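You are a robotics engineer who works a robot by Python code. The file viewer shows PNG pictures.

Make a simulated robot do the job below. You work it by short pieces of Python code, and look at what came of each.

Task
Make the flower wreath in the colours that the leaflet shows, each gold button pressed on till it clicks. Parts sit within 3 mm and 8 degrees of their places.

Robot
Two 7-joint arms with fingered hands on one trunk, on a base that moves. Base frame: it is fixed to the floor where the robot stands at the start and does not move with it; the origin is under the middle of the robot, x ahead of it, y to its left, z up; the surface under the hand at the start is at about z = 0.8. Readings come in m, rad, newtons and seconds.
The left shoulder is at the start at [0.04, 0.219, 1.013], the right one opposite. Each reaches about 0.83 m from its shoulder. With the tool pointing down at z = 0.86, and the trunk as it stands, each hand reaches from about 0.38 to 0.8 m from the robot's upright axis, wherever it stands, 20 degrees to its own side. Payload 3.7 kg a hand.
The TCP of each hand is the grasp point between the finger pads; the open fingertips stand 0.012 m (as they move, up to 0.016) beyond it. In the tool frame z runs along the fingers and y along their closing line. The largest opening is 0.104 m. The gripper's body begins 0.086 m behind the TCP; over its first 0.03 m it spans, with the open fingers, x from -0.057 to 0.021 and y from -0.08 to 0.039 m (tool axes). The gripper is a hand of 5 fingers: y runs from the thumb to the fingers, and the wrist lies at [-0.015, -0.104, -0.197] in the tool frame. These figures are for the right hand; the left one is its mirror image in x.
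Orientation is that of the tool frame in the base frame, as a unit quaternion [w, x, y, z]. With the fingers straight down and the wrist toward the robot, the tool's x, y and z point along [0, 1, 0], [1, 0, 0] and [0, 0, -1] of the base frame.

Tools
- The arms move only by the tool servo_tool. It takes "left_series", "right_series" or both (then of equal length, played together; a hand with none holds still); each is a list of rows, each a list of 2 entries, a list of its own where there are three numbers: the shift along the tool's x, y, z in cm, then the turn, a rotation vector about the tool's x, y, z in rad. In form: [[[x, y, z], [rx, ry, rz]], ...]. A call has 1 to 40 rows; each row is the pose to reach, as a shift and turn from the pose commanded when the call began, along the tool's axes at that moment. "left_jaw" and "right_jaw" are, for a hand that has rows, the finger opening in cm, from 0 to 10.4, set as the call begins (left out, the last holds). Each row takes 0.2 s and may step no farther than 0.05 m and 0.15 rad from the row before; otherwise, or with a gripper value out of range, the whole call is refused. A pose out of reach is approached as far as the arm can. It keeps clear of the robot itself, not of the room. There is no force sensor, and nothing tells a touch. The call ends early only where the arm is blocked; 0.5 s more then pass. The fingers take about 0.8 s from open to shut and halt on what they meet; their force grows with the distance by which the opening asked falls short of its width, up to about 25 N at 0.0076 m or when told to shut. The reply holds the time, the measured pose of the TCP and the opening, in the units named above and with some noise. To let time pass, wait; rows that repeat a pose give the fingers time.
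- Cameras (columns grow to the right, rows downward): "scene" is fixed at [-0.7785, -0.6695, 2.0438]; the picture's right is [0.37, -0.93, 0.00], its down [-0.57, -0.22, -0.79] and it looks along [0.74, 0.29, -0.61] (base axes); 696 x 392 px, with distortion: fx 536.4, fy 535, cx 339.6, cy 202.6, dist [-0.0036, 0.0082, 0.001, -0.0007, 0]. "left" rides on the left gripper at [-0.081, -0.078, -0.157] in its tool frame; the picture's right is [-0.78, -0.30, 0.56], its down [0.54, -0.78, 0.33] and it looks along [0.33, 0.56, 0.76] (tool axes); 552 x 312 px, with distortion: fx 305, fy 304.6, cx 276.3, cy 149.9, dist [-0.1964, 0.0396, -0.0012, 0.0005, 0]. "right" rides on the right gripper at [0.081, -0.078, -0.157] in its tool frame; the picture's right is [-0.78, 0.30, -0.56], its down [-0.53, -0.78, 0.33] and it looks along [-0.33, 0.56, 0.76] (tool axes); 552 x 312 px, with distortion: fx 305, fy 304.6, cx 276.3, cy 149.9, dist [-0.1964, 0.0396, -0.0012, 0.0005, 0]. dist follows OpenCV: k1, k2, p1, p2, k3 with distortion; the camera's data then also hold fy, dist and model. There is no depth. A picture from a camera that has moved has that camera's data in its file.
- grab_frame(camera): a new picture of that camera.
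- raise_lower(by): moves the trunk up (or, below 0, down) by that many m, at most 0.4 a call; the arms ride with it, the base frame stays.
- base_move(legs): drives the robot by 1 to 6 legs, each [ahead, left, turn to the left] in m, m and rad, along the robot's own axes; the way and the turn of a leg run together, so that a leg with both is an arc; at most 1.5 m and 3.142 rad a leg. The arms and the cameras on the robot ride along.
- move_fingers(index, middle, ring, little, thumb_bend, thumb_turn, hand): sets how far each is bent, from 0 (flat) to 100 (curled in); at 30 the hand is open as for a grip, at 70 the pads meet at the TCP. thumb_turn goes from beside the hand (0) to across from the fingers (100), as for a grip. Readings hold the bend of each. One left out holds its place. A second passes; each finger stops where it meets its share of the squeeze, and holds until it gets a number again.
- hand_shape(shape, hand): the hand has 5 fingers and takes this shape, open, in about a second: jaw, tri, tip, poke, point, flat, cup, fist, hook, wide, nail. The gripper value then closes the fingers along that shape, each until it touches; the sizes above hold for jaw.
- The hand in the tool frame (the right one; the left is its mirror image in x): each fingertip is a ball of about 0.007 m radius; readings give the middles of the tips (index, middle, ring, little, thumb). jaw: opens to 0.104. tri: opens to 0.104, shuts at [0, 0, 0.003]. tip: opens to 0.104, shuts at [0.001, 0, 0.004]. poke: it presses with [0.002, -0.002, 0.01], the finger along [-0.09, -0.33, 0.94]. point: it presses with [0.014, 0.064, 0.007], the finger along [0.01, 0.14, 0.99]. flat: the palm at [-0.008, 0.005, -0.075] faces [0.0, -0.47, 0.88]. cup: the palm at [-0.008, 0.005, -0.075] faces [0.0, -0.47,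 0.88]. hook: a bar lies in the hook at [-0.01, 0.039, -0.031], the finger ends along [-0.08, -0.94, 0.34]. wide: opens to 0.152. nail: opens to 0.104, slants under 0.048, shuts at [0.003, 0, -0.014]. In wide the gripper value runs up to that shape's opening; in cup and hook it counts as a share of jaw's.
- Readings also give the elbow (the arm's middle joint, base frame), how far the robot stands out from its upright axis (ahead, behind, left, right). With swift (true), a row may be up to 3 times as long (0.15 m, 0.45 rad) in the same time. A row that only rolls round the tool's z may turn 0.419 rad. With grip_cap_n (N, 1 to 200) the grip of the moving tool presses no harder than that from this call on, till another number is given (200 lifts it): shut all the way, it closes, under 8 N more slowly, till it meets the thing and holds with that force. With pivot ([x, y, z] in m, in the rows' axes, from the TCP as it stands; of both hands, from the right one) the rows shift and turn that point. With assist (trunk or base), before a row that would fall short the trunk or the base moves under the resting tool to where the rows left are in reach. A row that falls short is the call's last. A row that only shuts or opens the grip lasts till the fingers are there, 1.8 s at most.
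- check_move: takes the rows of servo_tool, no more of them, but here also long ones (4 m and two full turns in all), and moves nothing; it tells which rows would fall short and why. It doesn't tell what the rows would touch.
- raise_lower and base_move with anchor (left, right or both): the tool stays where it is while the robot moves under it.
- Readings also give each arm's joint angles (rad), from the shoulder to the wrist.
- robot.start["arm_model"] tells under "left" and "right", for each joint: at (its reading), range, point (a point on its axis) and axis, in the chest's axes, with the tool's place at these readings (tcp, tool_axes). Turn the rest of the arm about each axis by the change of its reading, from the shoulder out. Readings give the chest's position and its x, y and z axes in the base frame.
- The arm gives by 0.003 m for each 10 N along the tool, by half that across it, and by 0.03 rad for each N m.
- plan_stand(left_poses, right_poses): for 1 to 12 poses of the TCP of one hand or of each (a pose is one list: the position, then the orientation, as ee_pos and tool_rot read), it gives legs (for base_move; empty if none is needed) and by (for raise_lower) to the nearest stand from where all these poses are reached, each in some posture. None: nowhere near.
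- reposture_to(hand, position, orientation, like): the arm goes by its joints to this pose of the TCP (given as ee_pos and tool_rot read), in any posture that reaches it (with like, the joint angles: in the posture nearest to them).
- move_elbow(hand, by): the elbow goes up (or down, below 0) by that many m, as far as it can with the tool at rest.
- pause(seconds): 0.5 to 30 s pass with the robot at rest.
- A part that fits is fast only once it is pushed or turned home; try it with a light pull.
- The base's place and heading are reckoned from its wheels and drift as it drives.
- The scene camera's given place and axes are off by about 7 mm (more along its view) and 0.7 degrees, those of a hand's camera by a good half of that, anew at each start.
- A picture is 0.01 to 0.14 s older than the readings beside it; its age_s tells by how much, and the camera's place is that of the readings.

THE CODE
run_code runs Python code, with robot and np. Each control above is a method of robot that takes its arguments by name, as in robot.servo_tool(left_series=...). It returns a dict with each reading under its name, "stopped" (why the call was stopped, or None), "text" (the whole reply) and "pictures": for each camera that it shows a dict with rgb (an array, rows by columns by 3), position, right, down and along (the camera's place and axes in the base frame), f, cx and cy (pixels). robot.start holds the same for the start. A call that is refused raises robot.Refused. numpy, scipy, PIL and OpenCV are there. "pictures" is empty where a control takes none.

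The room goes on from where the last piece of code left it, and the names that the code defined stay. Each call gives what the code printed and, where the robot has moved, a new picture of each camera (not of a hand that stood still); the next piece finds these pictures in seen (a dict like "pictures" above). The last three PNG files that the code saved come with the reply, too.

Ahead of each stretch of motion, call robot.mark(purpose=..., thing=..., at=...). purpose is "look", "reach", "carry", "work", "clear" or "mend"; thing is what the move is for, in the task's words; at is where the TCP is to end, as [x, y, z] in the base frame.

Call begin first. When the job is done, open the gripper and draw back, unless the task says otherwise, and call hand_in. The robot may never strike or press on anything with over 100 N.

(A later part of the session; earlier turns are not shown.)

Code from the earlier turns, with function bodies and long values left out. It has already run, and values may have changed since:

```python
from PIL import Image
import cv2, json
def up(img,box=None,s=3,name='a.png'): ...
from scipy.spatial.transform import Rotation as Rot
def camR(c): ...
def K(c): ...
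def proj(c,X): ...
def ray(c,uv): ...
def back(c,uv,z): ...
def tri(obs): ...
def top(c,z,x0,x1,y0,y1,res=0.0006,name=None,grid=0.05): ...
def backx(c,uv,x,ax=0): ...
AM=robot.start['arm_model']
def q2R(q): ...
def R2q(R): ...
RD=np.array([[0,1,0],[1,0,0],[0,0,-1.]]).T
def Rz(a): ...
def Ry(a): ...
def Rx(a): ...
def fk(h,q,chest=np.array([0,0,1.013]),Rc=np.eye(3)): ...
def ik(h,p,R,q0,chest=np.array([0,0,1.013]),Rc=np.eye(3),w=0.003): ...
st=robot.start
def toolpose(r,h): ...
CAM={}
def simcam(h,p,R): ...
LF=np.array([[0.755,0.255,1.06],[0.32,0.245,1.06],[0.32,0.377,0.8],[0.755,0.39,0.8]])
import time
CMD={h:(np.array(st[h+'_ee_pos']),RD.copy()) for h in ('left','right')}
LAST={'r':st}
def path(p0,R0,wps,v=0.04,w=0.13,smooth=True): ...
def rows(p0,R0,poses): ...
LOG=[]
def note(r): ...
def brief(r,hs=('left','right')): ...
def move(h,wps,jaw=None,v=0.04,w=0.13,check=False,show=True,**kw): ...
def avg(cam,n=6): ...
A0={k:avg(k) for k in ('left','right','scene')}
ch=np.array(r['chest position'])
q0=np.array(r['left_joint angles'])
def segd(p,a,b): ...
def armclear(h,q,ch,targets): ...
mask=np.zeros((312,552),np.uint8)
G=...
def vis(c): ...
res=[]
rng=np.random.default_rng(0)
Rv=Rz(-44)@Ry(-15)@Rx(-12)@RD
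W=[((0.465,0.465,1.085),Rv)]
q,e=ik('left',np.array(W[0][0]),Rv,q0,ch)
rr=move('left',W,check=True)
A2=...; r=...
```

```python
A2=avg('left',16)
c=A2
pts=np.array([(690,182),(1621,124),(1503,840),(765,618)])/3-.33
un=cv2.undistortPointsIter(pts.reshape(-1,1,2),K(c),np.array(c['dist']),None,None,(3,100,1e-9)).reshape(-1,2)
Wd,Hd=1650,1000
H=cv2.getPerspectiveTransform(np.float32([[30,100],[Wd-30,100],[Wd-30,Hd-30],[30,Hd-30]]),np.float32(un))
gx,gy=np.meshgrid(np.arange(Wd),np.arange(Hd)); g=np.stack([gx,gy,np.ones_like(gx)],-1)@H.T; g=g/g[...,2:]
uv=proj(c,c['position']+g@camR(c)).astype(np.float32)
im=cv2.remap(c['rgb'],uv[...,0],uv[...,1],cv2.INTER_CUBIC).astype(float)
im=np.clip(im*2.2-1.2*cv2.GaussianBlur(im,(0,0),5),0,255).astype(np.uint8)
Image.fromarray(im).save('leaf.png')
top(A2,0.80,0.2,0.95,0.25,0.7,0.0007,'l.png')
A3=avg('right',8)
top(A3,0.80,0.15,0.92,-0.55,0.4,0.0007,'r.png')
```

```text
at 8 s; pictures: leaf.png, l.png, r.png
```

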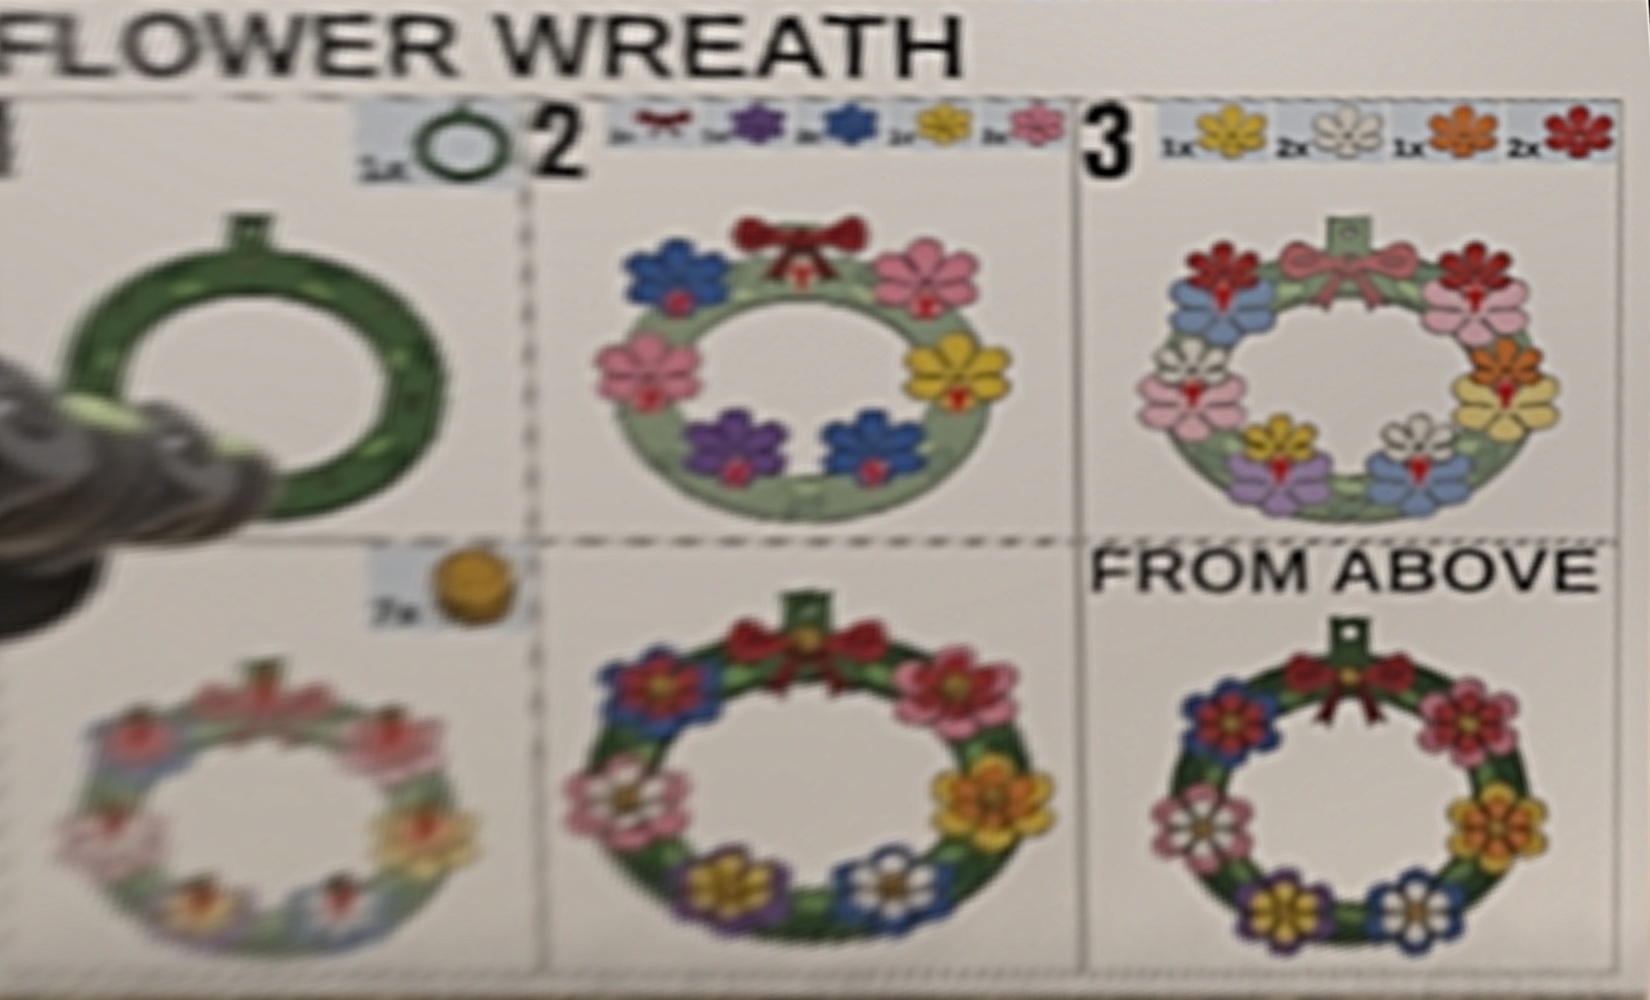

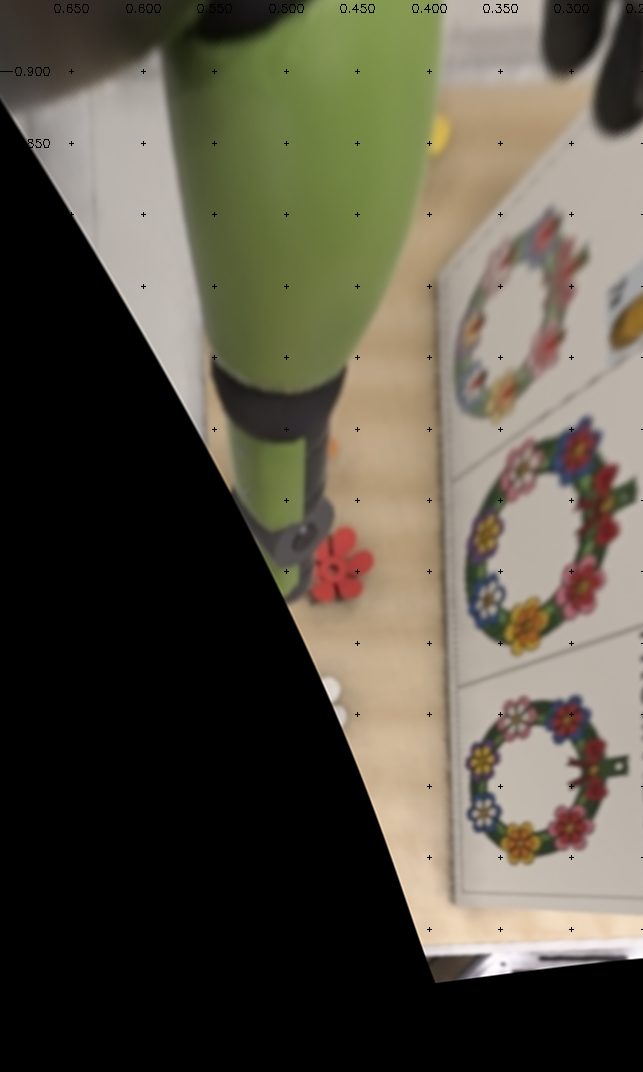

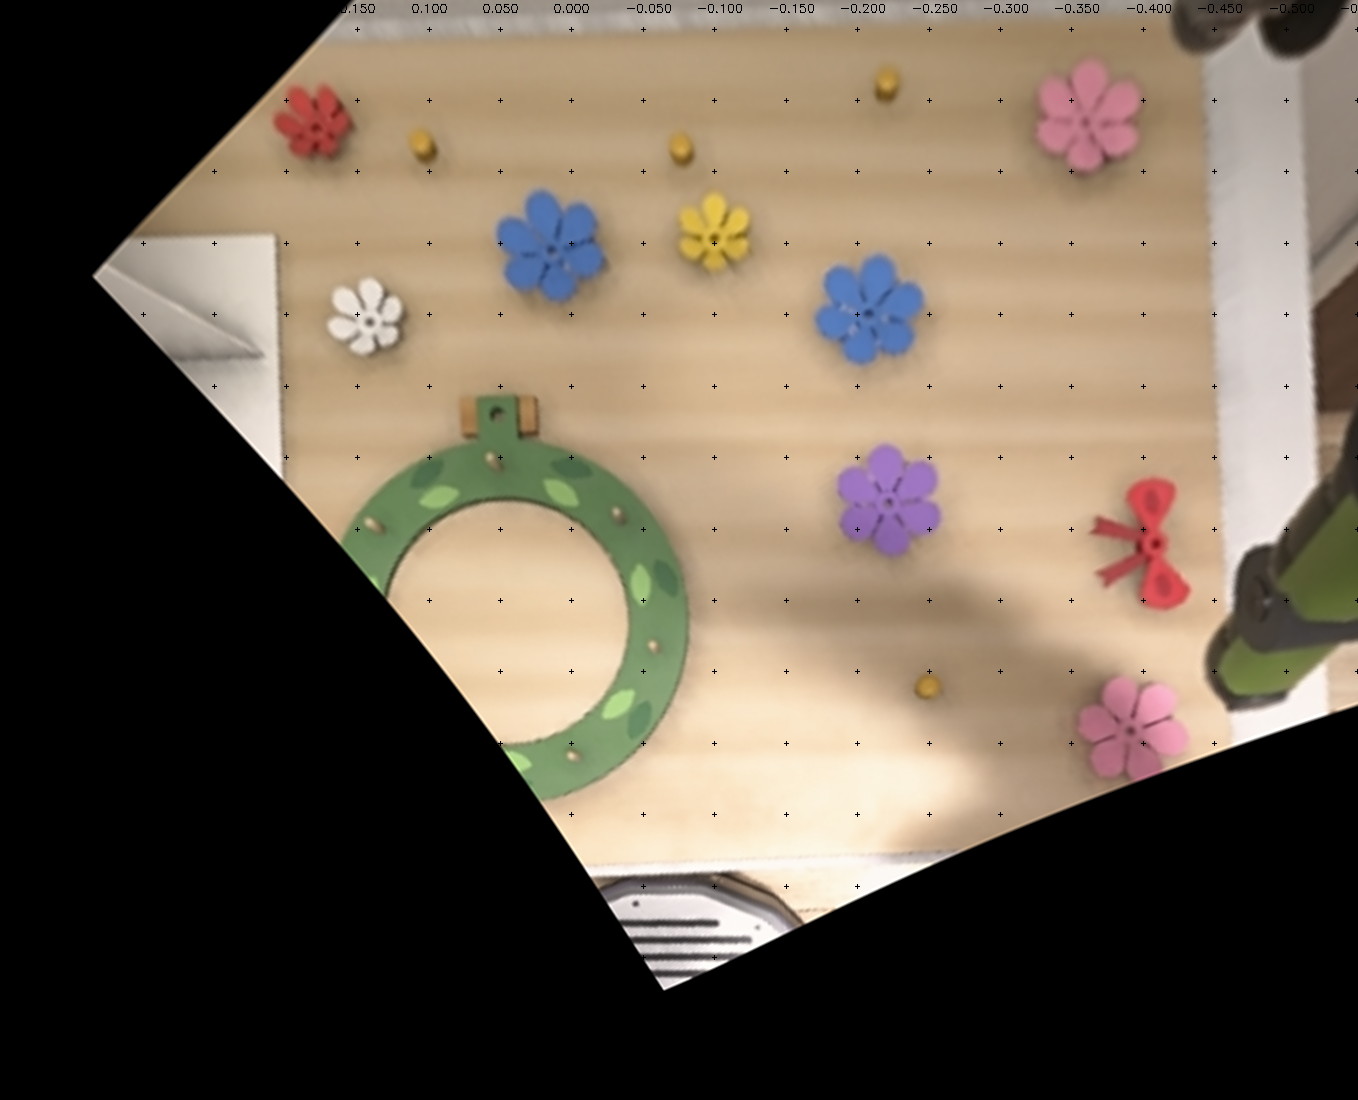

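```python
S1=avg('scene',8)
up(S1['rgb'],(90,250,470,392),4.3,'s.png')
up(A3['rgb'],(0,200,200,312),6,'r.png')
def ps_(h,lst):
    r=robot.plan_stand(**{h+'_poses':[list(p)+R2q(R) for p,R in lst]}); return r['text'].replace('\n',' ')
for p in [(0.835,-0.36,0.81),(0.857,-0.22,0.81),(0.81,-0.08,0.81),(0.745,0.01,0.81),(0.815,0.1,0.81),(0.83,0.178,0.81)]:
    print('R',p,[ps_('right',[(p,Rz(y)@RD)]) for y in (0,30)])
for p in [(0.83,0.178,0.81),(0.86,0.27,0.81),(0.78,0.335,0.81),(0.83,0.43,0.81),(0.83,0.53,0.81),(0.55,0.465,0.81)]:
    print('L',p,[ps_('left',[(p,Rz(y)@RD)]) for y in (0,-30)])
```

```text
R (0.835, -0.36, 0.81) ['legs: [[0.0, -0.225, 0.0], [0.0, 0.0, 1.047]] by: -0.1', 'legs: [[0.0, -0.3, 0.0], [0.0, 0.0, 1.047]] by: -0.1']
R (0.857, -0.22, 0.81) ['legs: [[0.0, -0.075, 0.0], [0.0, 0.0, 1.047]] by: -0.1', 'legs: [[0.0, -0.15, 0.0], [0.0, 0.0, 1.047]] by: -0.1']
R (0.81, -0.08, 0.81) ['legs: [[0.0, 0.0, 1.047]] by: -0.1', 'legs: [[0.0, 0.0, 1.047]] by: -0.1']
R (0.745, 0.01, 0.81) ['legs: [[0.0, 0.0, 1.047]] by: 0.0', 'legs: [[0.0, 0.0, 1.047]] by: 0.0']
R (0.815, 0.1, 0.81) ['legs: [[0.0, 0.0, 1.571]] by: -0.1', 'legs: [[0.0, 0.075, 0.0], [0.0, 0.0, 1.047]] by: -0.1']
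R (0.83, 0.178, 0.81) ['legs: [[0.0, 0.075, 0.0], [0.0, 0.0, 1.571]] by: -0.1', 'legs: [[0.0, 0.15, 0.0], [0.0, 0.0, 1.047]] by: -0.1']
L (0.83, 0.178, 0.81) ['legs: [[0.0, 0.075, 0.0], [0.0, 0.0, -1.047]] by: -0.1', 'legs: [[0.0, 0.075, 0.0], [0.0, 0.0, -1.047]] by: -0.1']
L (0.86, 0.27, 0.81) ['legs: [[0.0, 0.15, 0.0], [0.0, 0.0, -1.047]] by: -0.1', 'legs: [[0.0, 0.225, 0.0], [0.0, 0.0, -1.047]] by: -0.1']
L (0.78, 0.335, 0.81) ['legs: [[0.0, 0.15, 0.0], [0.0, 0.0, -1.047]] by: -0.1', 'legs: [[0.0, 0.3, 0.0], [0.0, 0.0, -1.047]] by: -0.1']
L (0.83, 0.43, 0.81) ['legs: [[0.0, 0.3, 0.0], [0.0, 0.0, -1.047]] by: -0.1', 'legs: [[0.0, 0.375, 0.0], [0.0, 0.0, -1.047]] by: -0.1']
L (0.83, 0.53, 0.81) ['legs: [[0.0, 0.45, 0.0], [0.0, 0.0, -1.047]] by: -0.1', 'legs: [[0.0, 0.45, 0.0], [0.0, 0.0, -1.047]] by: -0.1']
L (0.55, 0.465, 0.81) ['legs: [] by: -0.1', 'legs: [[0.0, 0.075, 0.0]] by: -0.1']
at 8 s; pictures: scene, s.png, r.png
```

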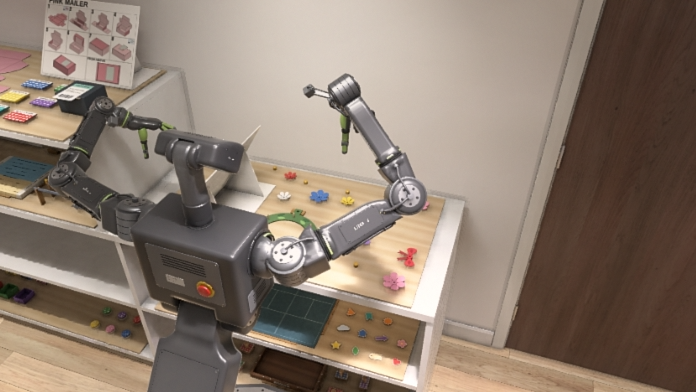

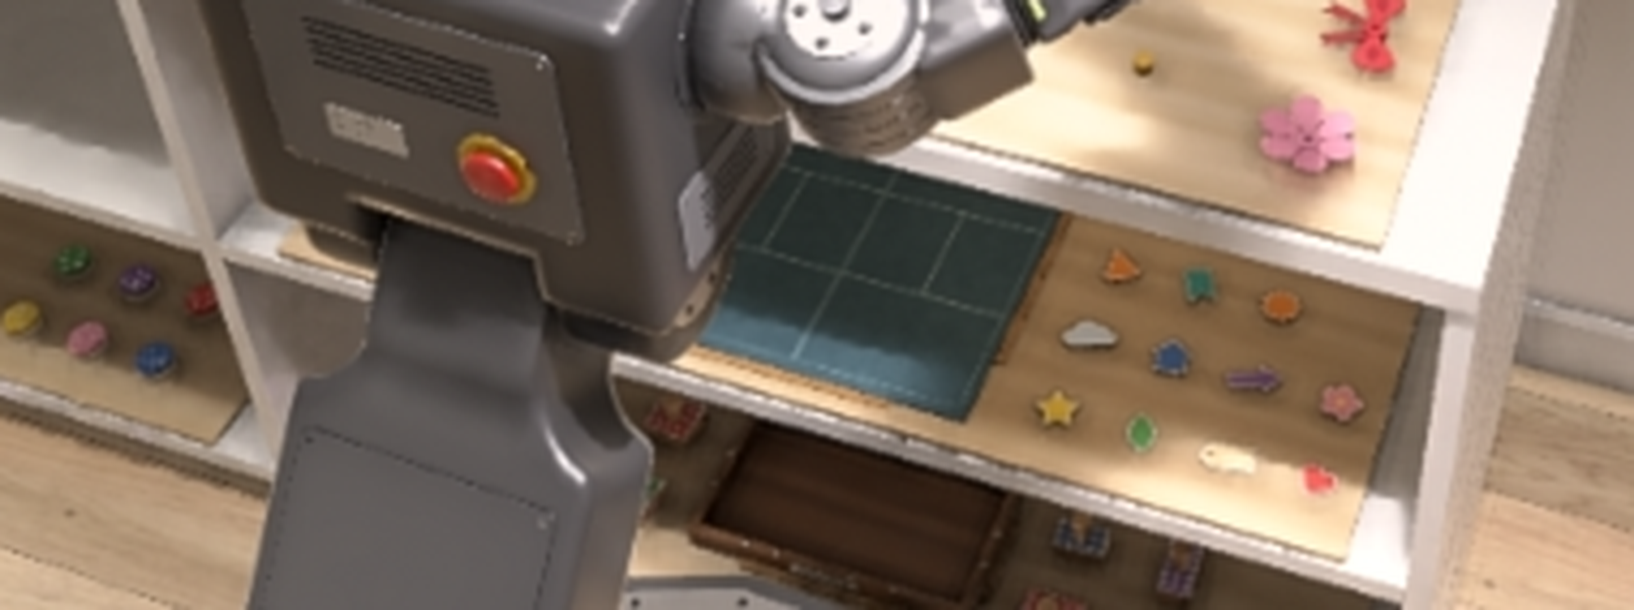

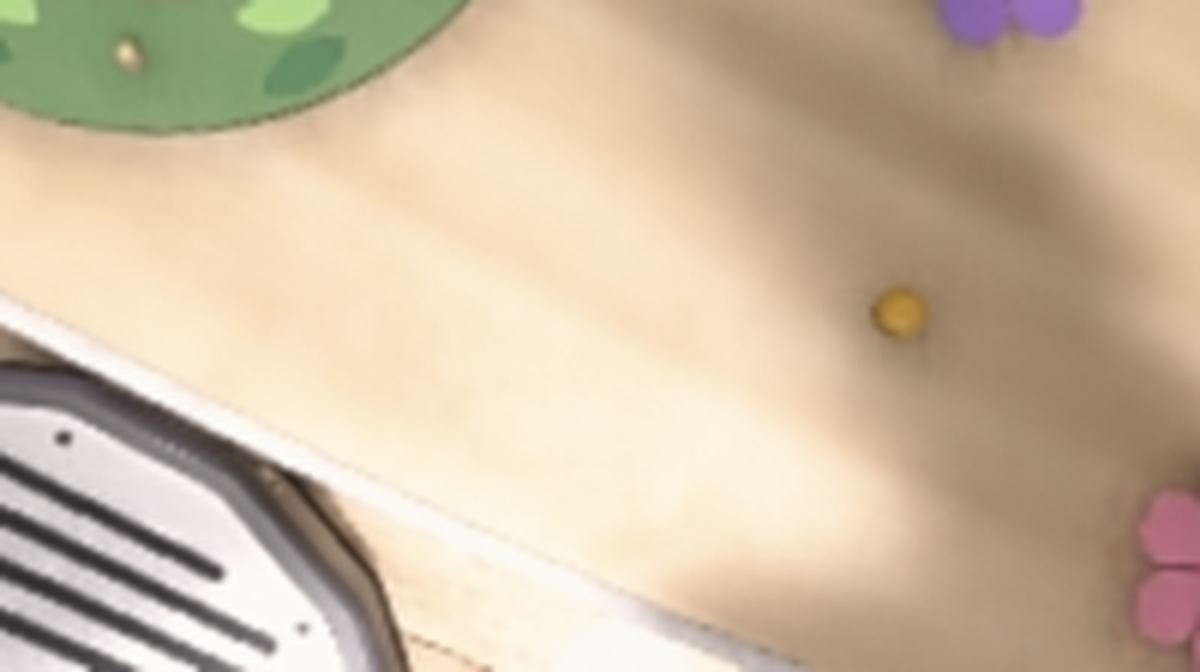

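```python
up(A0['right']['rgb'],(0,230,120,312),10,'a.png')
up(A3['rgb'],(0,230,120,312),10,'b.png')
for r in LOG+[st]:
    for h,c in r['pictures'].items():
        if h in('left','right'):
            p,R=toolpose(r,h); print(h,(R.T@(c['position']-p)).round(4),(camR(c)@R)[2].round(4))
t=[top(c,z,-0.3,0.45,-0.5,0.5,0.002,None,0.1) for z in (0.2,0.3) for c in (A0['right'],A3,A0['scene'])]
Image.fromarray(np.vstack([np.hstack(t[:3]),np.hstack(t[3:])])).save('t.png')
```

```text
right [ 0.0827 -0.0771 -0.1569] [-0.3338  0.5552  0.7618]
left [-0.0791 -0.0775 -0.1578] [0.336  0.5561 0.7602]
at 8 s; pictures: a.png, b.png, t.png
```

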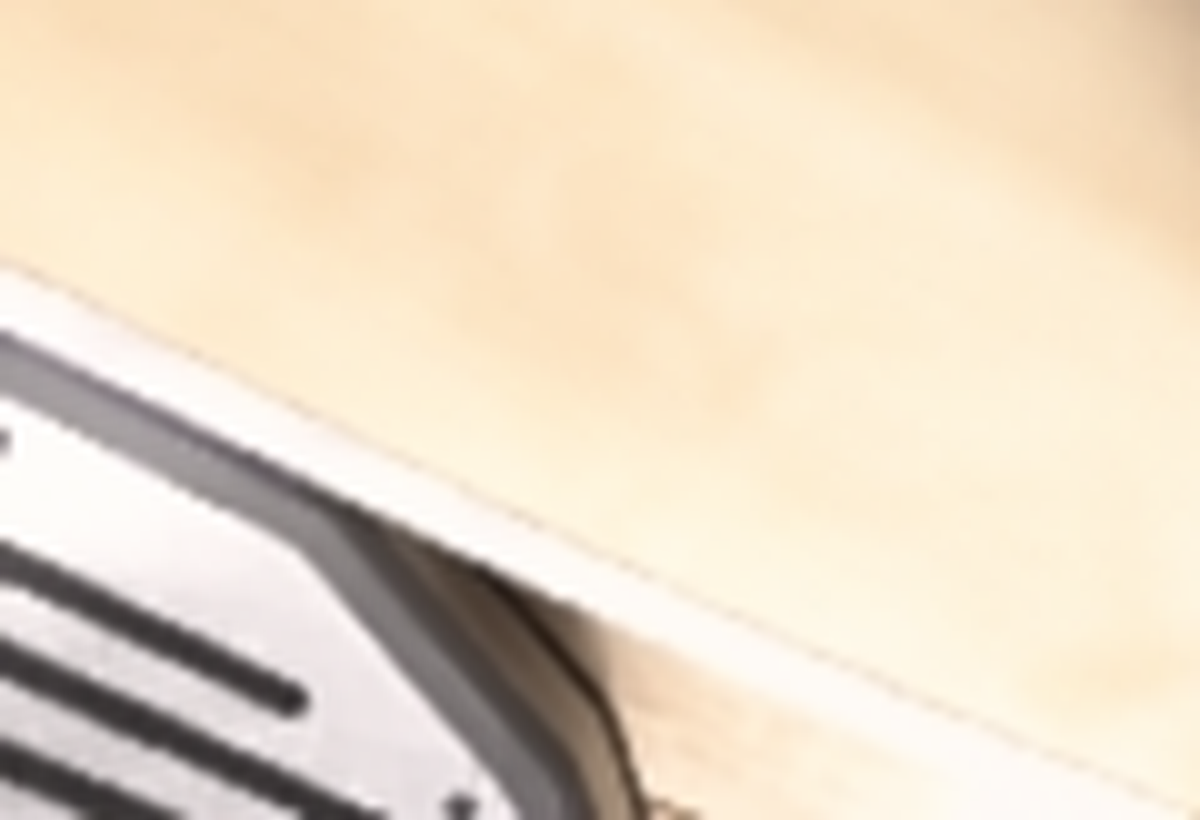

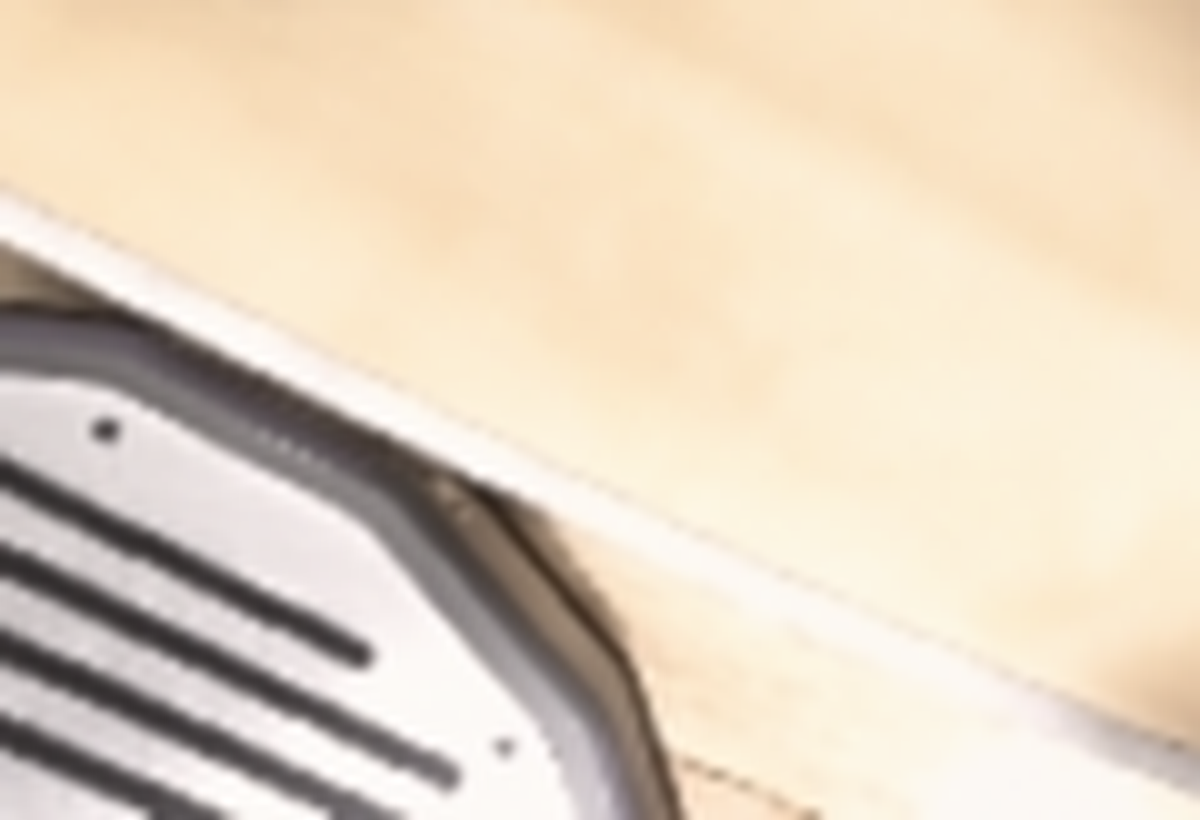

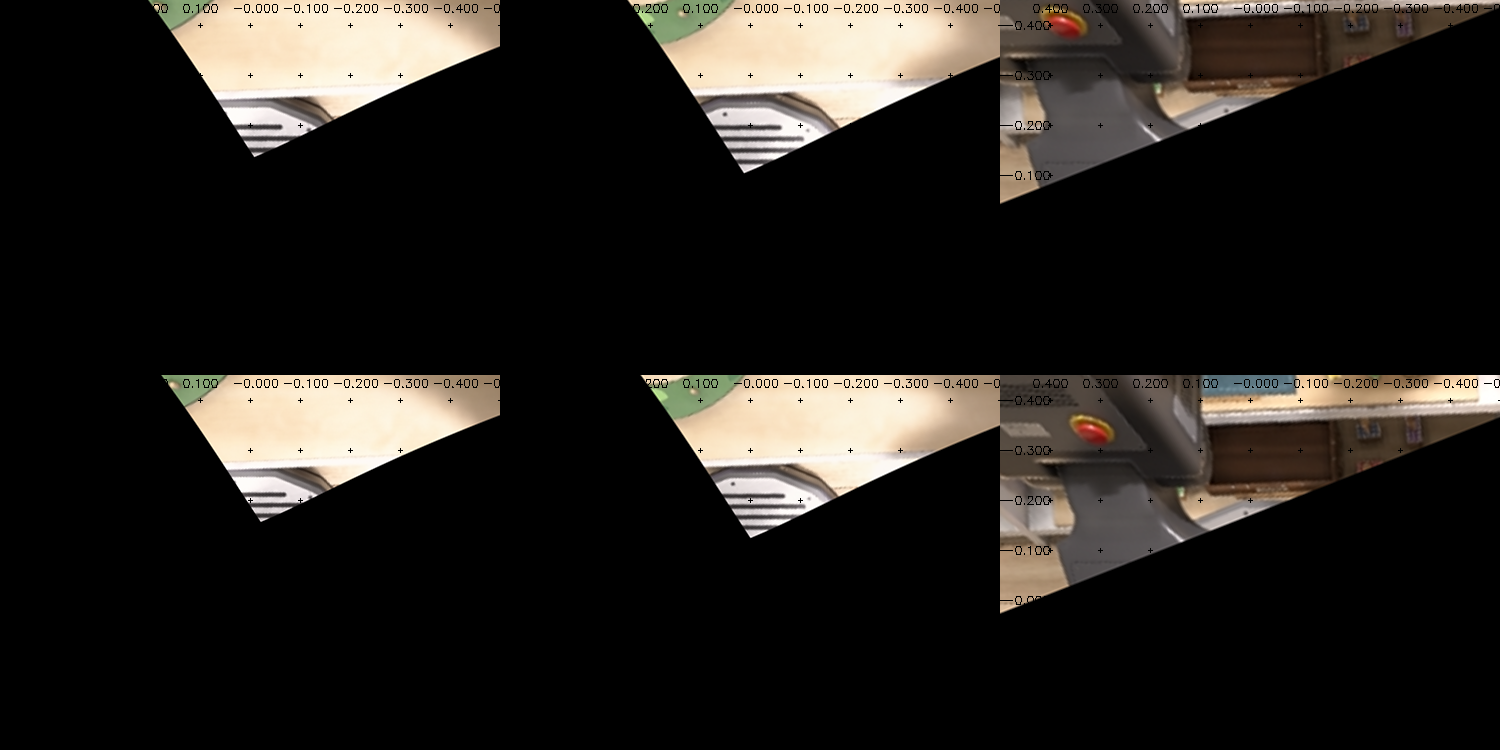

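```python
def rod(a,t):
    x,y,z=a; Kx=np.array([[0,-z,y],[z,0,-x],[-y,x,0]]); return np.eye(3)+np.sin(t)*Kx+(1-np.cos(t))*Kx@Kx
MM={h:dict(p=np.array(AM[h]['point']),a=np.array(AM[h]['axis'])/np.linalg.norm(AM[h]['axis'],axis=1)[:,None],at=np.array(AM[h]['at']),tcp=np.array(AM[h]['tcp']),T=np.array(AM[h]['tool_axes']).T,rg=np.array(AM[h]['range'])) for h in AM}
def fk(h,q,chest=np.array([0,0,1.013]),Rc=np.eye(3),jac=False):
    m=MM[h]; R=Rc.copy(); t=np.array(chest,float); pts=[]; ax=[]
    for i in range(7):
        p=m['p'][i]; pts.append(R@p+t); ax.append(R@m['a'][i])
        Ri=rod(m['a'][i],q[i]-m['at'][i]); t=t+R@(p-Ri@p); R=R@Ri
    pts=np.array(pts); x=R@m['tcp']+t
    if jac:
        ax=np.array(ax); return x,R@m['T'],pts,np.vstack([np.cross(ax,x-pts).T,ax.T])
    return x,R@m['T'],pts
def ikd(h,p,R,q,ch,Rc,it=40):
    rg=MM[h]['rg']; q=np.array(q,float)
    for k in range(it):
        x,Rr,pts,J=fk(h,q,ch,Rc,True); E=R@Rr.T
        rv=Rot.from_matrix(E).as_rotvec()
        e=np.r_[p-x,0.25*rv]; J[3:]*=0.25
        if np.linalg.norm(e)<1e-4: break
        n=np.linalg.norm(e); 
        if n>0.06: e*=0.06/n
        free=np.ones(7)
        for _ in range(3):
            Jf=J*free; dq=Jf.T@np.linalg.solve(Jf@Jf.T+2e-4*np.eye(6),e)
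            bad=((q+dq<rg[:,0])&(q<=rg[:,0]+1e-6))|((q+dq>rg[:,1])&(q>=rg[:,1]-1e-6))
            if not bad.any(): break
            free[bad]=0
        q=np.clip(q+dq,rg[:,0],rg[:,1])
    x,Rr,pts=fk(h,q,ch,Rc)
    return q,np.linalg.norm(np.r_[p-x,0.25*Rot.from_matrix(R@Rr.T).as_rotvec()])
from scipy.spatial import cKDTree
def quad(a,b,c,d,n=45,m=32):
    a,b,c,d=map(np.array,(a,b,c,d)); return [a*(1-s)*(1-t)+b*s*(1-t)+c*s*t+d*(1-s)*t for s in np.linspace(0,1,n) for t in np.linspace(0,1,m)]
OB=quad((0.318,0.382,0.8),(0.757,0.395,0.8),(0.76,0.252,1.075),(0.32,0.24,1.075))
for x in (0.405,0.665): OB+=quad((x,0.22,0.8),(x,0.39,0.8),(x,0.285,1.0),(x,0.285,1.0),18,20)
OBT=cKDTree(np.array(OB))
def obsd(X):
    d=OBT.query(X)[0]
    wall=0.905-0.025*X[:,1]-X[:,0]
    q=np.maximum(np.c_[0.26-X[:,0],0.64-X[:,1],X[:,2]-1.16],0); box=np.linalg.norm(q,axis=1)
    return d,wall,box
def spheres(h,p,R,pts):
    s=1 if h=='right' else -1
    S=[];r=[]
    for a,b,rad in ((1,3,0.06),(3,5,0.055)):
        for t in np.linspace(0,1,8): S.append(pts[a]+(pts[b]-pts[a])*t); r.append(rad)
    S.append(pts[5]); r.append(0.065); S.append(pts[6]); r.append(0.05)
    for v,rad in (((-0.015,-0.04,-0.115),0.04),((-0.018,0.0,-0.08),0.04),((0.081,-0.078,-0.157),0.025),((-0.0,0.02,-0.045),0.022),((-0.035,0.02,-0.05),0.022),((0,-0.04,-0.05),0.02)):
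        S.append(p+R@(np.array(v)*[s,1,1])); r.append(rad)
    return np.array(S),np.array(r)
def clear(h,q,ch,Rc):
    p,R,pts=fk(h,q,ch,Rc); S,r=spheres(h,p,R,pts); d=obsd(S)
    loc=(S[5:]-ch)@Rc; b=np.linalg.norm(np.maximum(np.abs(loc-[0,0,-0.07])-[0.13,0.16,0.16],0),axis=1)-r[5:]
    cp=p+R@CAM[h][0]
    return dict(leaf=(d[0]-r).min(),wall=(d[1]-r).min(),box=(d[2]-r).min(),body=b.min(),table=(S[:18,2]-r[:18]-0.82).min(),cam=min(segd(cp,pts[4],pts[5]),segd((cp+p)/2,pts[4],pts[5]))-0.05)
QR=np.array(LAST['r']['right_joint angles'])
seeds=[QR,[1.0,0.8,-1.0,1.6,-1.0,0.8,-2.0],[1.5,1.4,-1.4,1.4,-1.5,1.0,-1.5],[0.5,1.2,-0.6,1.5,-1.5,0.8,-1.2],[2.2,1.4,-2.2,1.4,-1.2,0.8,-1.5],[1.3,2.0,-1.5,1.4,-1.5,1.0,-1.5]]
def best(p,yaw,bx,by,th,cz):
    ch=np.array([bx,by,cz]); Rc=Rz(th); o=(-1,None,None)
    for s in seeds:
        q,e=ikd('right',np.array(p),Rz(yaw)@RD,s,ch,Rc)
        if e>0.001: continue
        c=clear('right',q,ch,Rc); m=min(v for k,v in c.items() if k!='wall')
        if m>o[0]: o=(m,q,c)
    return o
PT=dict(P0=(0.59,0.047),P1=(0.543,0.13),P2=(0.447,0.148),P3=(0.387,0.088),P4=(0.39,0.0),P5=(0.468,-0.058),P6=(0.556,-0.034),yelL=(0.83,0.43),b53=(0.83,0.53),b33=(0.78,0.335),b27=(0.86,0.27),b10=(0.815,0.1),redA=(0.83,0.178),redB=(0.553,0.465),org=(0.63,0.49),whB=(0.455,0.49),whA=(0.694,0.141),yelS=(0.753,-0.1))
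t0=time.time()
for stand in [(0,0.35,55,1.2)]:
    print(stand)
    for k,v in PT.items():
        print(k,[ (y,round(best(v+(0.82,),y,*stand)[0],3)) for y in (-30,0,30,60,90)])
print(time.time()-t0)
```

```text
(0, 0.35, 55, 1.2)
P0 [(-30, np.float64(0.059)), (0, np.float64(0.059)), (30, np.float64(0.059)), (60, np.float64(0.059)), (90, np.float64(0.057))]
P1 [(-30, np.float64(0.026)), (0, np.float64(0.049)), (30, np.float64(0.059)), (60, np.float64(0.059)), (90, np.float64(0.059))]
P2 [(-30, -1), (0, -1), (30, np.float64(0.059)), (60, np.float64(0.059)), (90, np.float64(0.059))]
P3 [(-30, -1), (0, -1), (30, -1), (60, np.float64(0.059)), (90, np.float64(0.059))]
P4 [(-30, -1), (0, -1), (30, np.float64(0.059)), (60, np.float64(0.059)), (90, np.float64(0.059))]
P5 [(-30, -1), (0, np.float64(0.059)), (30, np.float64(0.059)), (60, np.float64(0.058)), (90, -1)]
P6 [(-30, np.float64(0.059)), (0, np.float64(0.059)), (30, np.float64(0.059)), (60, np.float64(0.056)), (90, np.float64(0.056))]
yelL [(-30, np.float64(0.049)), (0, np.float64(0.042)), (30, -1), (60, -1), (90, -1)]
b53 [(-30, -1), (0, -1), (30, -1), (60, -1), (90, -1)]
b33 [(-30, np.float64(-0.024)), (0, np.float64(-0.035)), (30, np.float64(-0.055)), (60, -1), (90, -1)]
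b27 [(-30, np.float64(-0.041)), (0, np.float64(-0.041)), (30, -1), (60, -1), (90, -1)]
b10 [(-30, np.float64(0.059)), (0, np.float64(0.059)), (30, -1), (60, -1), (90, -1)]
redA [(-30, np.float64(-0.008)), (0, np.float64(0.014)), (30, -1), (60, -1), (90, -1)]
redB [(-30, np.float64(0.041)), (0, np.float64(0.046)), (30, np.float64(0.005)), (60, np.float64(-0.024)), (90, -1)]
org [(-30, np.float64(0.016)), (0, np.float64(0.044)), (30, np.float64(0.022)), (60, np.float64(0.0)), (90, -1)]
whB [(-30, np.float64(0.016)), (0, np.float64(0.044)), (30, np.float64(0.044)), (60, np.float64(-0.014)), (90, np.float64(-0.009))]
whA [(-30, np.float64(0.001)), (0, np.float64(0.044)), (30, -1), (60, np.float64(0.058)), (90, -1)]
yelS [(-30, np.float64(0.059)), (0, -1), (30, -1), (60, -1), (90, -1)]
9.97756552696228
at 8 s; pictures: none, as the robot has not moved
```

```python
def chestpose(r=None):
    r=r or LAST['r']; return np.array(r['chest position']),np.array(r['chest axes']).T
def sim(h,wps,q=None,start=None,ch=None,Rc=None,v=0.04,w=0.13,verbose=True):
    if ch is None: ch,Rc=chestpose()
    q=np.array(LAST['r'][h+'_joint angles'] if q is None else q)
    p0,R0=start or CMD[h]; worst={}; emax=0
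    for p,R in path(p0,R0,wps,v,w):
        q,e=ikd(h,p,R,q,ch,Rc); emax=max(emax,e)
        for k,x in clear(h,q,ch,Rc).items(): worst[k]=min(worst.get(k,9),x)
    if verbose: print(h,'err',round(emax,4),{k:round(float(x),3) for k,x in worst.items()},'q',q.round(2),'elbow',fk(h,q,ch,Rc)[2][3].round(3))
    return q,emax,worst
def both(WL,WR,v=0.04,w=0.13,check=False,**kw):
    pl=path(*CMD['left'],WL,v,w); pr=path(*CMD['right'],WR,v,w); n=max(len(pl),len(pr))
    def res(p0R0,ps):
        full=[p0R0]+ps; out=[]
        for i in range(1,n+1):
            s=i/n*len(ps); k=min(int(s),len(ps)-1); f=s-k; (a,Ra),(b,Rb)=full[k],full[k+1]
            out.append((a+(b-a)*f,Rot.from_rotvec(f*Rot.from_matrix(Rb@Ra.T).as_rotvec()).as_matrix()@Ra))
        return out
    pl=res(CMD['left'],pl); pr=res(CMD['right'],pr)
    a=dict(left_series=rows(*CMD['left'],pl),right_series=rows(*CMD['right'],pr))
    if check:
        r=robot.check_move(**a); print(n,r['text']); return r
    r=note(robot.servo_tool(**a,**kw)); CMD['left']=pl[-1]; CMD['right']=pr[-1]; brief(r); return r
print(max(np.linalg.norm(np.diff(fk('right',[1,0.5,0,q4,0,0,0])[2][[1,5]],axis=0)) for q4 in (0.035,0.1,0.2,0.3)), np.linalg.norm(np.diff(fk('right',[1,0.5,0,2.51,0,0,0])[2][[1,5]],axis=0)))
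WL=[((0.36,0.49,1.12),Rz(-12)@RD)]
WR=[((0.47,-0.13,1.04),Rz(20)@RD)]
sim('left',WL); sim('right',WR+[((0.565,-0.222,0.81),Rz(32)@RD)])
c=simcam('left',np.array(WL[0][0]),WL[0][1]); print(proj(c,[PT[k]+(0.81,) for k in ('yelL','b53','b33','redB','org','whB')]).round())
c=simcam('right',np.array(WR[0][0]),WR[0][1]); print(proj(c,[PT['P%d'%k]+(0.81,) for k in range(7)]+[(0.565,-0.222,0.81)]).round())
both(WL,WR,check=True)
```

```text
0.611295068059622 0.22855675428436892
left err 0.0 {'leaf': 0.207, 'wall': 0.388, 'box': 0.034, 'body': 0.223, 'table': 0.28, 'cam': 0.039} q [ 1.35  1.76 -0.87  1.82  1.8  -1.38 -0.1 ] elbow [-1.000e-03  5.340e-01  1.186e+00]
right err 0.0001 {'leaf': 0.319, 'wall': 0.289, 'box': 0.697, 'body': 0.165, 'table': 0.093, 'cam': 0.059} q [ 1.19  0.86 -1.51  1.49 -1.89  0.68 -3.  ] elbow [ 0.247 -0.445  1.083]
[[280.  61.]
 [250.  91.]
 [320.  40.]
 [337. 147.]
 [305. 130.]
 [359. 197.]]
[[155.  88.]
 [ 94.  58.]
 [ 23.  78.]
 [  4. 141.]
 [ 50. 200.]
 [134. 197.]
 [173. 144.]
 [263. 240.]]
7 every row is in reach
left fingertips at the last pose, as now bent (base frame): [[0.416, 0.473, 1.117], [0.42, 0.489, 1.116], [0.425, 0.506, 1.12], [0.425, 0.521, 1.139], [0.303, 0.503, 1.118]]
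right fingertips at the last pose, as now bent (base frame): [[0.521, -0.104, 1.037], [0.528, -0.12, 1.036], [0.534, -0.136, 1.04], [0.537, -0.15, 1.059], [0.413, -0.15, 1.038]]
at 8 s; pictures: scene
```

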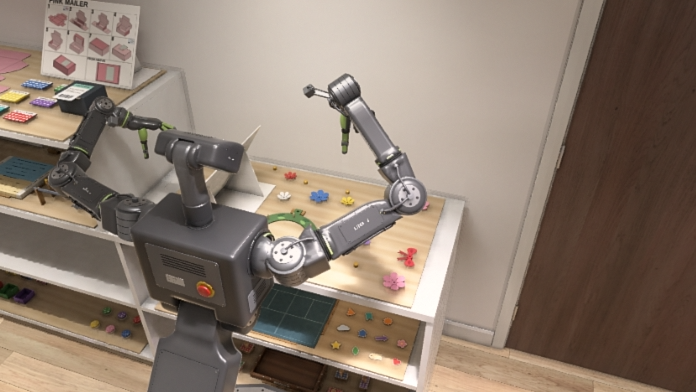

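```python
ch,Rc=chestpose()
qh,_,_=sim('right',WR)
qf=qh.copy(); qf[4]+=np.pi; qf[5]*=-1; qf[6]+=np.pi
qf,e=ikd('right',np.array(WR[0][0]),WR[0][1],qf,ch,Rc); print(qf.round(2),e)
q=qf; s=(np.array(WR[0][0]),WR[0][1])
for nm,p,y in [('purple',(0.565,-0.222,0.81),32),('P3',(0.387,0.088,0.83),32),('blueB',(0.70,-0.208,0.81),20),('P4',(0.39,0,0.83),32),('pinkB',(0.41,-0.39,0.81),-10),('P2',(0.447,0.148,0.83),32),('bow',(0.54,-0.408,0.81),-5),('P0',(0.59,0.047,0.83),90)]:
    print(nm,end=' '); q,_,_=sim('right',[(p,Rz(y)@RD)],q,s); s=(np.array(p),Rz(y)@RD)
up(A0['right']['rgb'],(150,90,300,280),7,'a.png')
up(A0['left']['rgb'],(280,0,500,170),7,'b.png')
```

```text
right err 0.0 {'leaf': 0.319, 'wall': 0.386, 'box': 0.697, 'body': 0.165, 'table': 0.264, 'cam': 0.059} q [ 1.44  0.82 -1.16  2.07 -1.99  1.47 -2.3 ] elbow [ 0.27  -0.437  1.144]
[ 1.44  0.82 -1.16  2.07  1.15 -1.47  0.84] 5.131505298446242e-07
purple right err 0.0001 {'leaf': 0.325, 'wall': 0.289, 'box': 0.712, 'body': 0.165, 'table': 0.093, 'cam': 0.059} q [ 1.06  0.84 -1.31  1.49  1.19 -0.77  0.09] elbow [ 0.239 -0.443  1.059]
P3 right err 0.0 {'leaf': 0.117, 'wall': 0.307, 'box': 0.5, 'body': 0.074, 'table': 0.096, 'cam': 0.059} q [ 0.96  0.23 -1.44  1.92  0.45 -1.41  1.04] elbow [ 0.299 -0.271  0.988]
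blueB right err 0.0001 {'leaf': 0.144, 'wall': 0.158, 'box': 0.524, 'body': 0.086, 'table': 0.093, 'cam': 0.059} q [ 1.19  0.37 -1.22  0.67  1.26 -0.78 -0.12] elbow [ 0.324 -0.316  1.059]
P4 right err 0.0001 {'leaf': 0.2, 'wall': 0.188, 'box': 0.588, 'body': 0.112, 'table': 0.095, 'cam': 0.059} q [ 0.97  0.52 -1.43  2.11  0.5  -1.31  1.  ] elbow [ 0.277 -0.359  1.006]
pinkB right err 0.0 {'leaf': 0.237, 'wall': 0.459, 'box': 0.619, 'body': 0.106, 'table': 0.093, 'cam': 0.059} q [ 0.78  1.46 -1.31  2.05  0.58 -0.8   1.21] elbow [ 0.082 -0.532  1.131]
P2 right err 0.0 {'leaf': 0.073, 'wall': 0.397, 'box': 0.44, 'body': 0.059, 'table': 0.095, 'cam': 0.059} q [ 1.05  0.03 -1.44  1.56  0.53 -1.27  0.96] elbow [ 0.318 -0.209  1.01 ]
bow right err 0.0 {'leaf': 0.103, 'wall': 0.333, 'box': 0.472, 'body': 0.069, 'table': 0.093, 'cam': 0.059} q [ 0.95  1.15 -1.25  1.53  0.93 -0.77  0.68] elbow [ 0.165 -0.5    1.085]
P0 right err 0.0001 {'leaf': 0.153, 'wall': 0.237, 'box': 0.551, 'body': 0.069, 'table': 0.095, 'cam': 0.037} q [ 1.26 -0.06 -1.26  0.47  1.76 -1.16 -1.24] elbow [ 0.343 -0.181  1.075]
at 8 s; pictures: a.png, b.png
```

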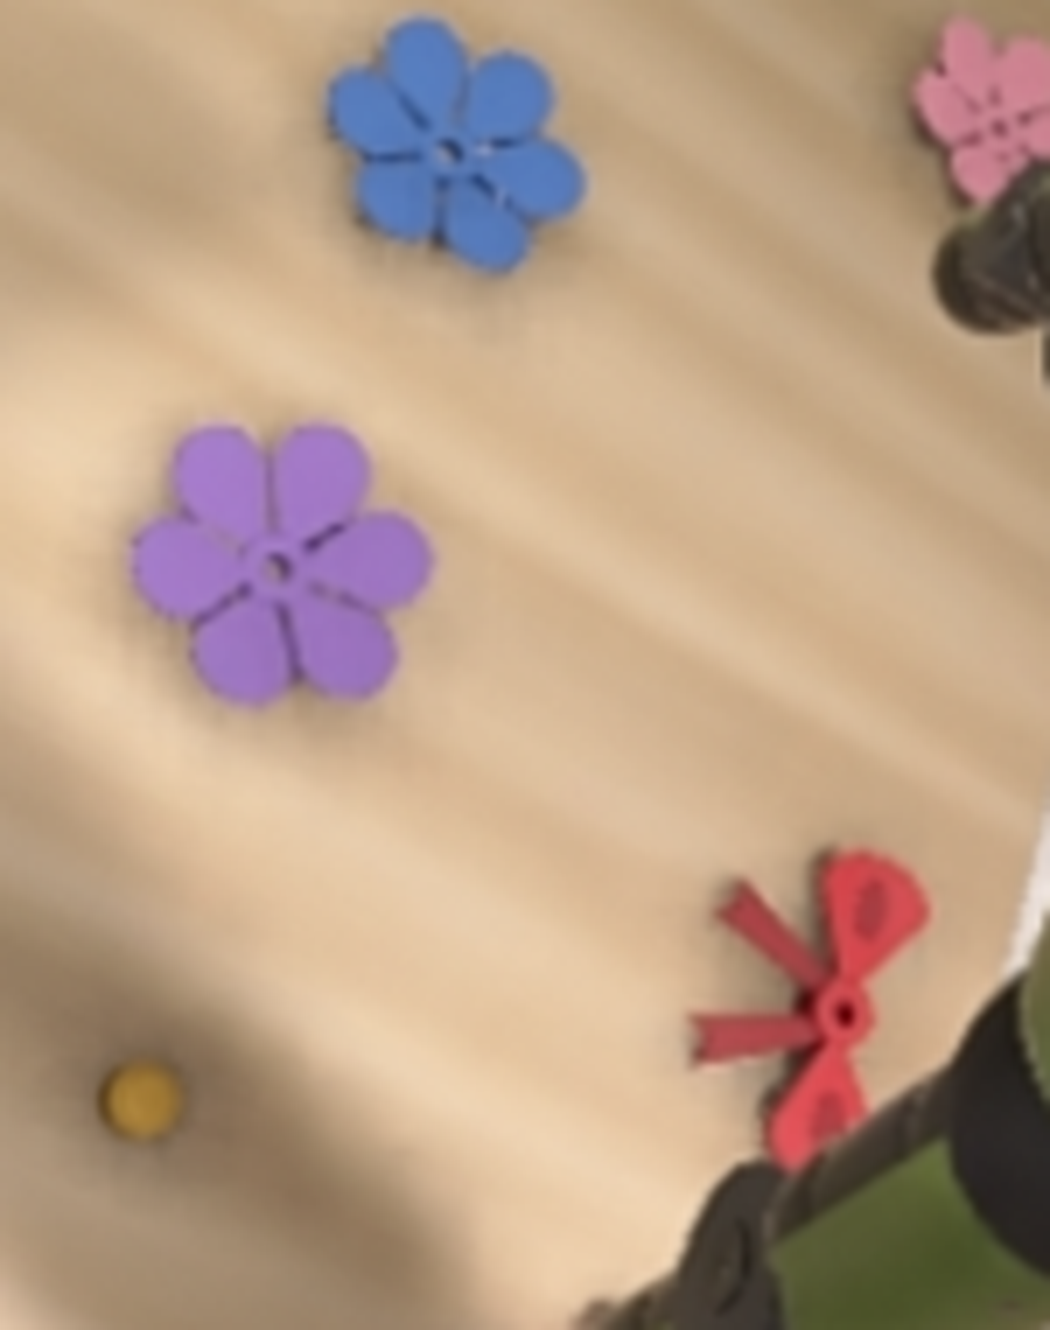

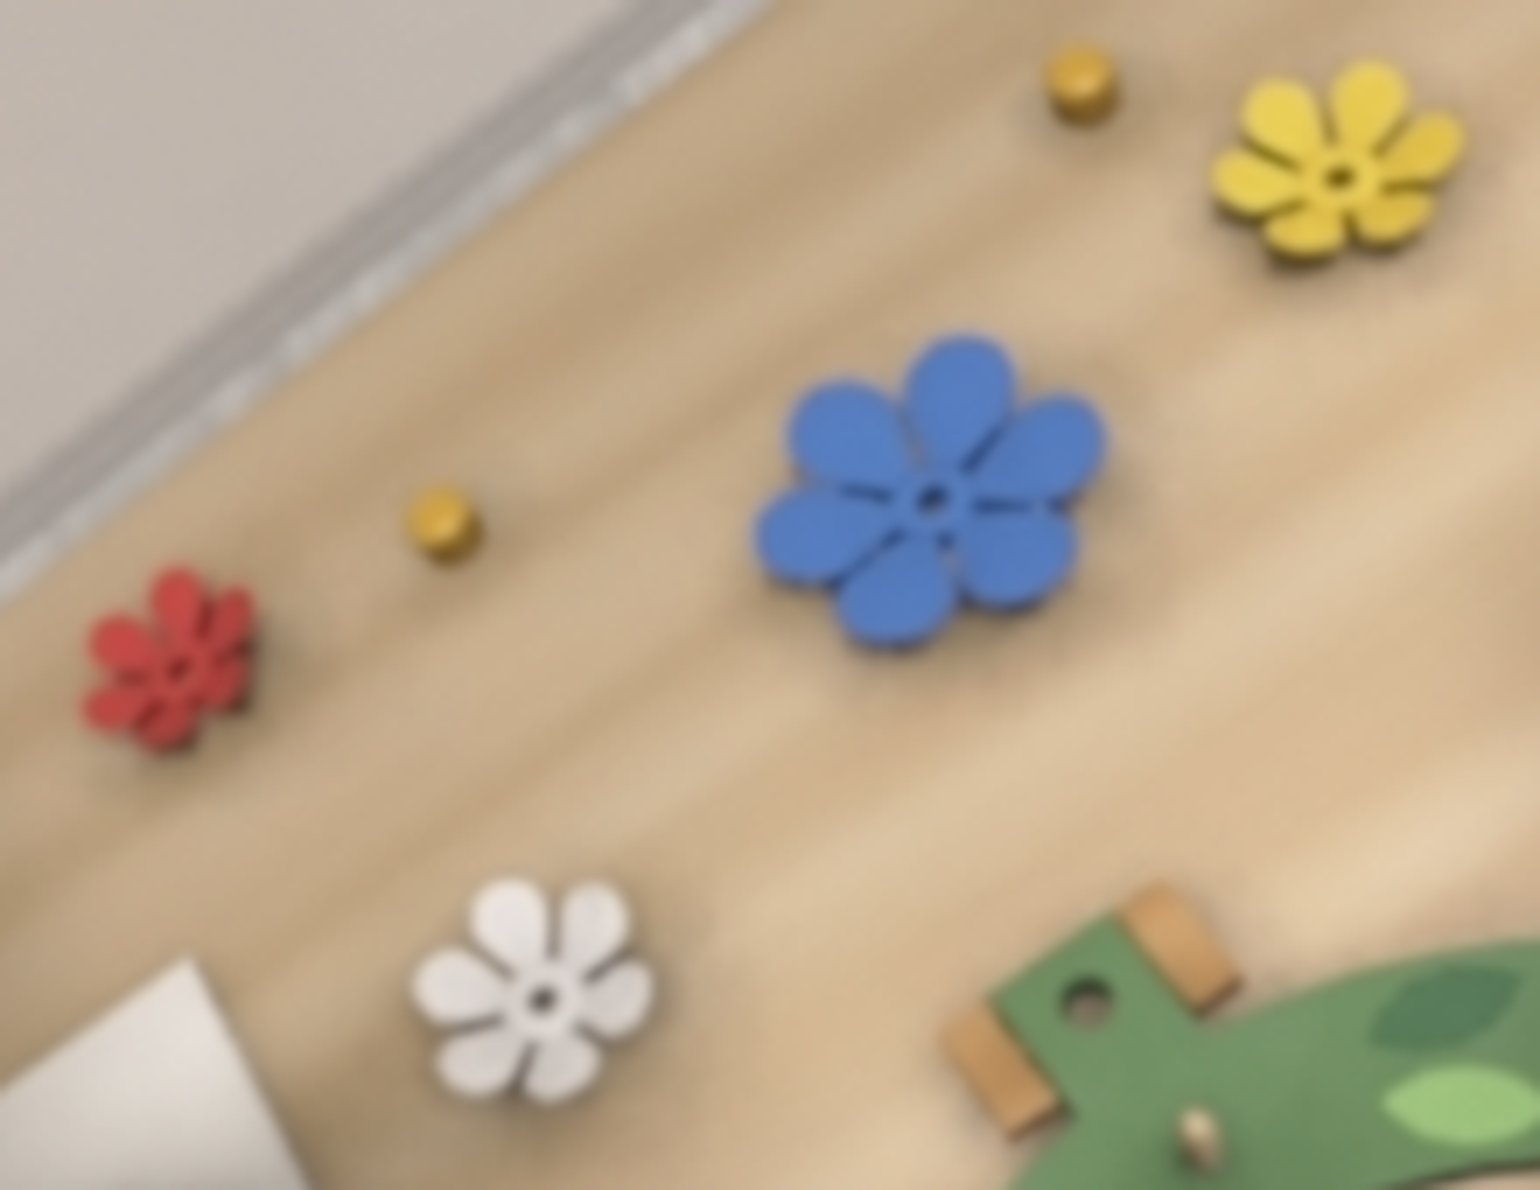

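```python
VIEWS=[]
def snap(h,n=6,tag=''):
    c=avg(h,n); c['cmd']=(CMD[h][0].copy(),CMD[h][1].copy()); c['meas']=toolpose(LAST['r'],h); c['r']=LAST['r']; c['h']=h; c['tag']=tag; c['id']=len(VIEWS); VIEWS.append(c); return c
VL0=snap('left',8,'leaflet'); VR0=snap('right',8,'high')
robot.mark(purpose='clear',thing='leaflet',at=list(WL[0][0]))
r=move('left',WL)
VL1=snap('left',8,'strip')
robot.mark(purpose='reach',thing='purple large flower',at=list(WR[0][0]))
try:
    r=note(robot.reposture_to(hand='right',position=list(WR[0][0]),orientation=R2q(WR[0][1]),like=qf.tolist()))
    CMD['right']=(np.array(WR[0][0]),WR[0][1]); brief(r)
    VR1=snap('right',8,'hover0'); up(VR1['rgb'],None,3,'r.png')
except robot.Refused as e: print('refused',e)
up(VL1['rgb'],None,3,'l.png')
```

```text
t 9.6 stopped None base [-0.0015, 0.001, 0.003] chest [0.0, 0.0018, 1.1618]
  left [0.3595 0.4894 1.1214] err mm [-0.5 -0.6  1.4] rot err [-0.004 -0.001 -0.003] w 0.1037 elbow [-0.0035, 0.5316, 1.1852] q [1.34, 1.763, -0.853, 1.808, 1.812, -1.389, -0.098]
t 15.5 stopped None base [-0.0015, 0.001, 0.003] chest [0.0013, 0.0011, 1.1643]
  left [0.3597 0.4892 1.1211] err mm [-0.3 -0.8  1.1] rot err [-0.004 -0.001 -0.   ] w 0.1037 elbow [-0.001, 0.5365, 1.1831] q [1.398, 1.759, -0.908, 1.815, 1.799, -1.391, -0.093]
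  right [ 0.4701 -0.1301  1.0403] err mm [ 0.1 -0.1  0.3] rot err [-0.003  0.002  0.001] w 0.1036 elbow [0.2711, -0.438, 1.1448] q [1.442, 0.815, -1.15, 2.072, 1.155, -1.475, 0.841]
at 16 s; pictures: scene, right, left, r.png, l.png
```

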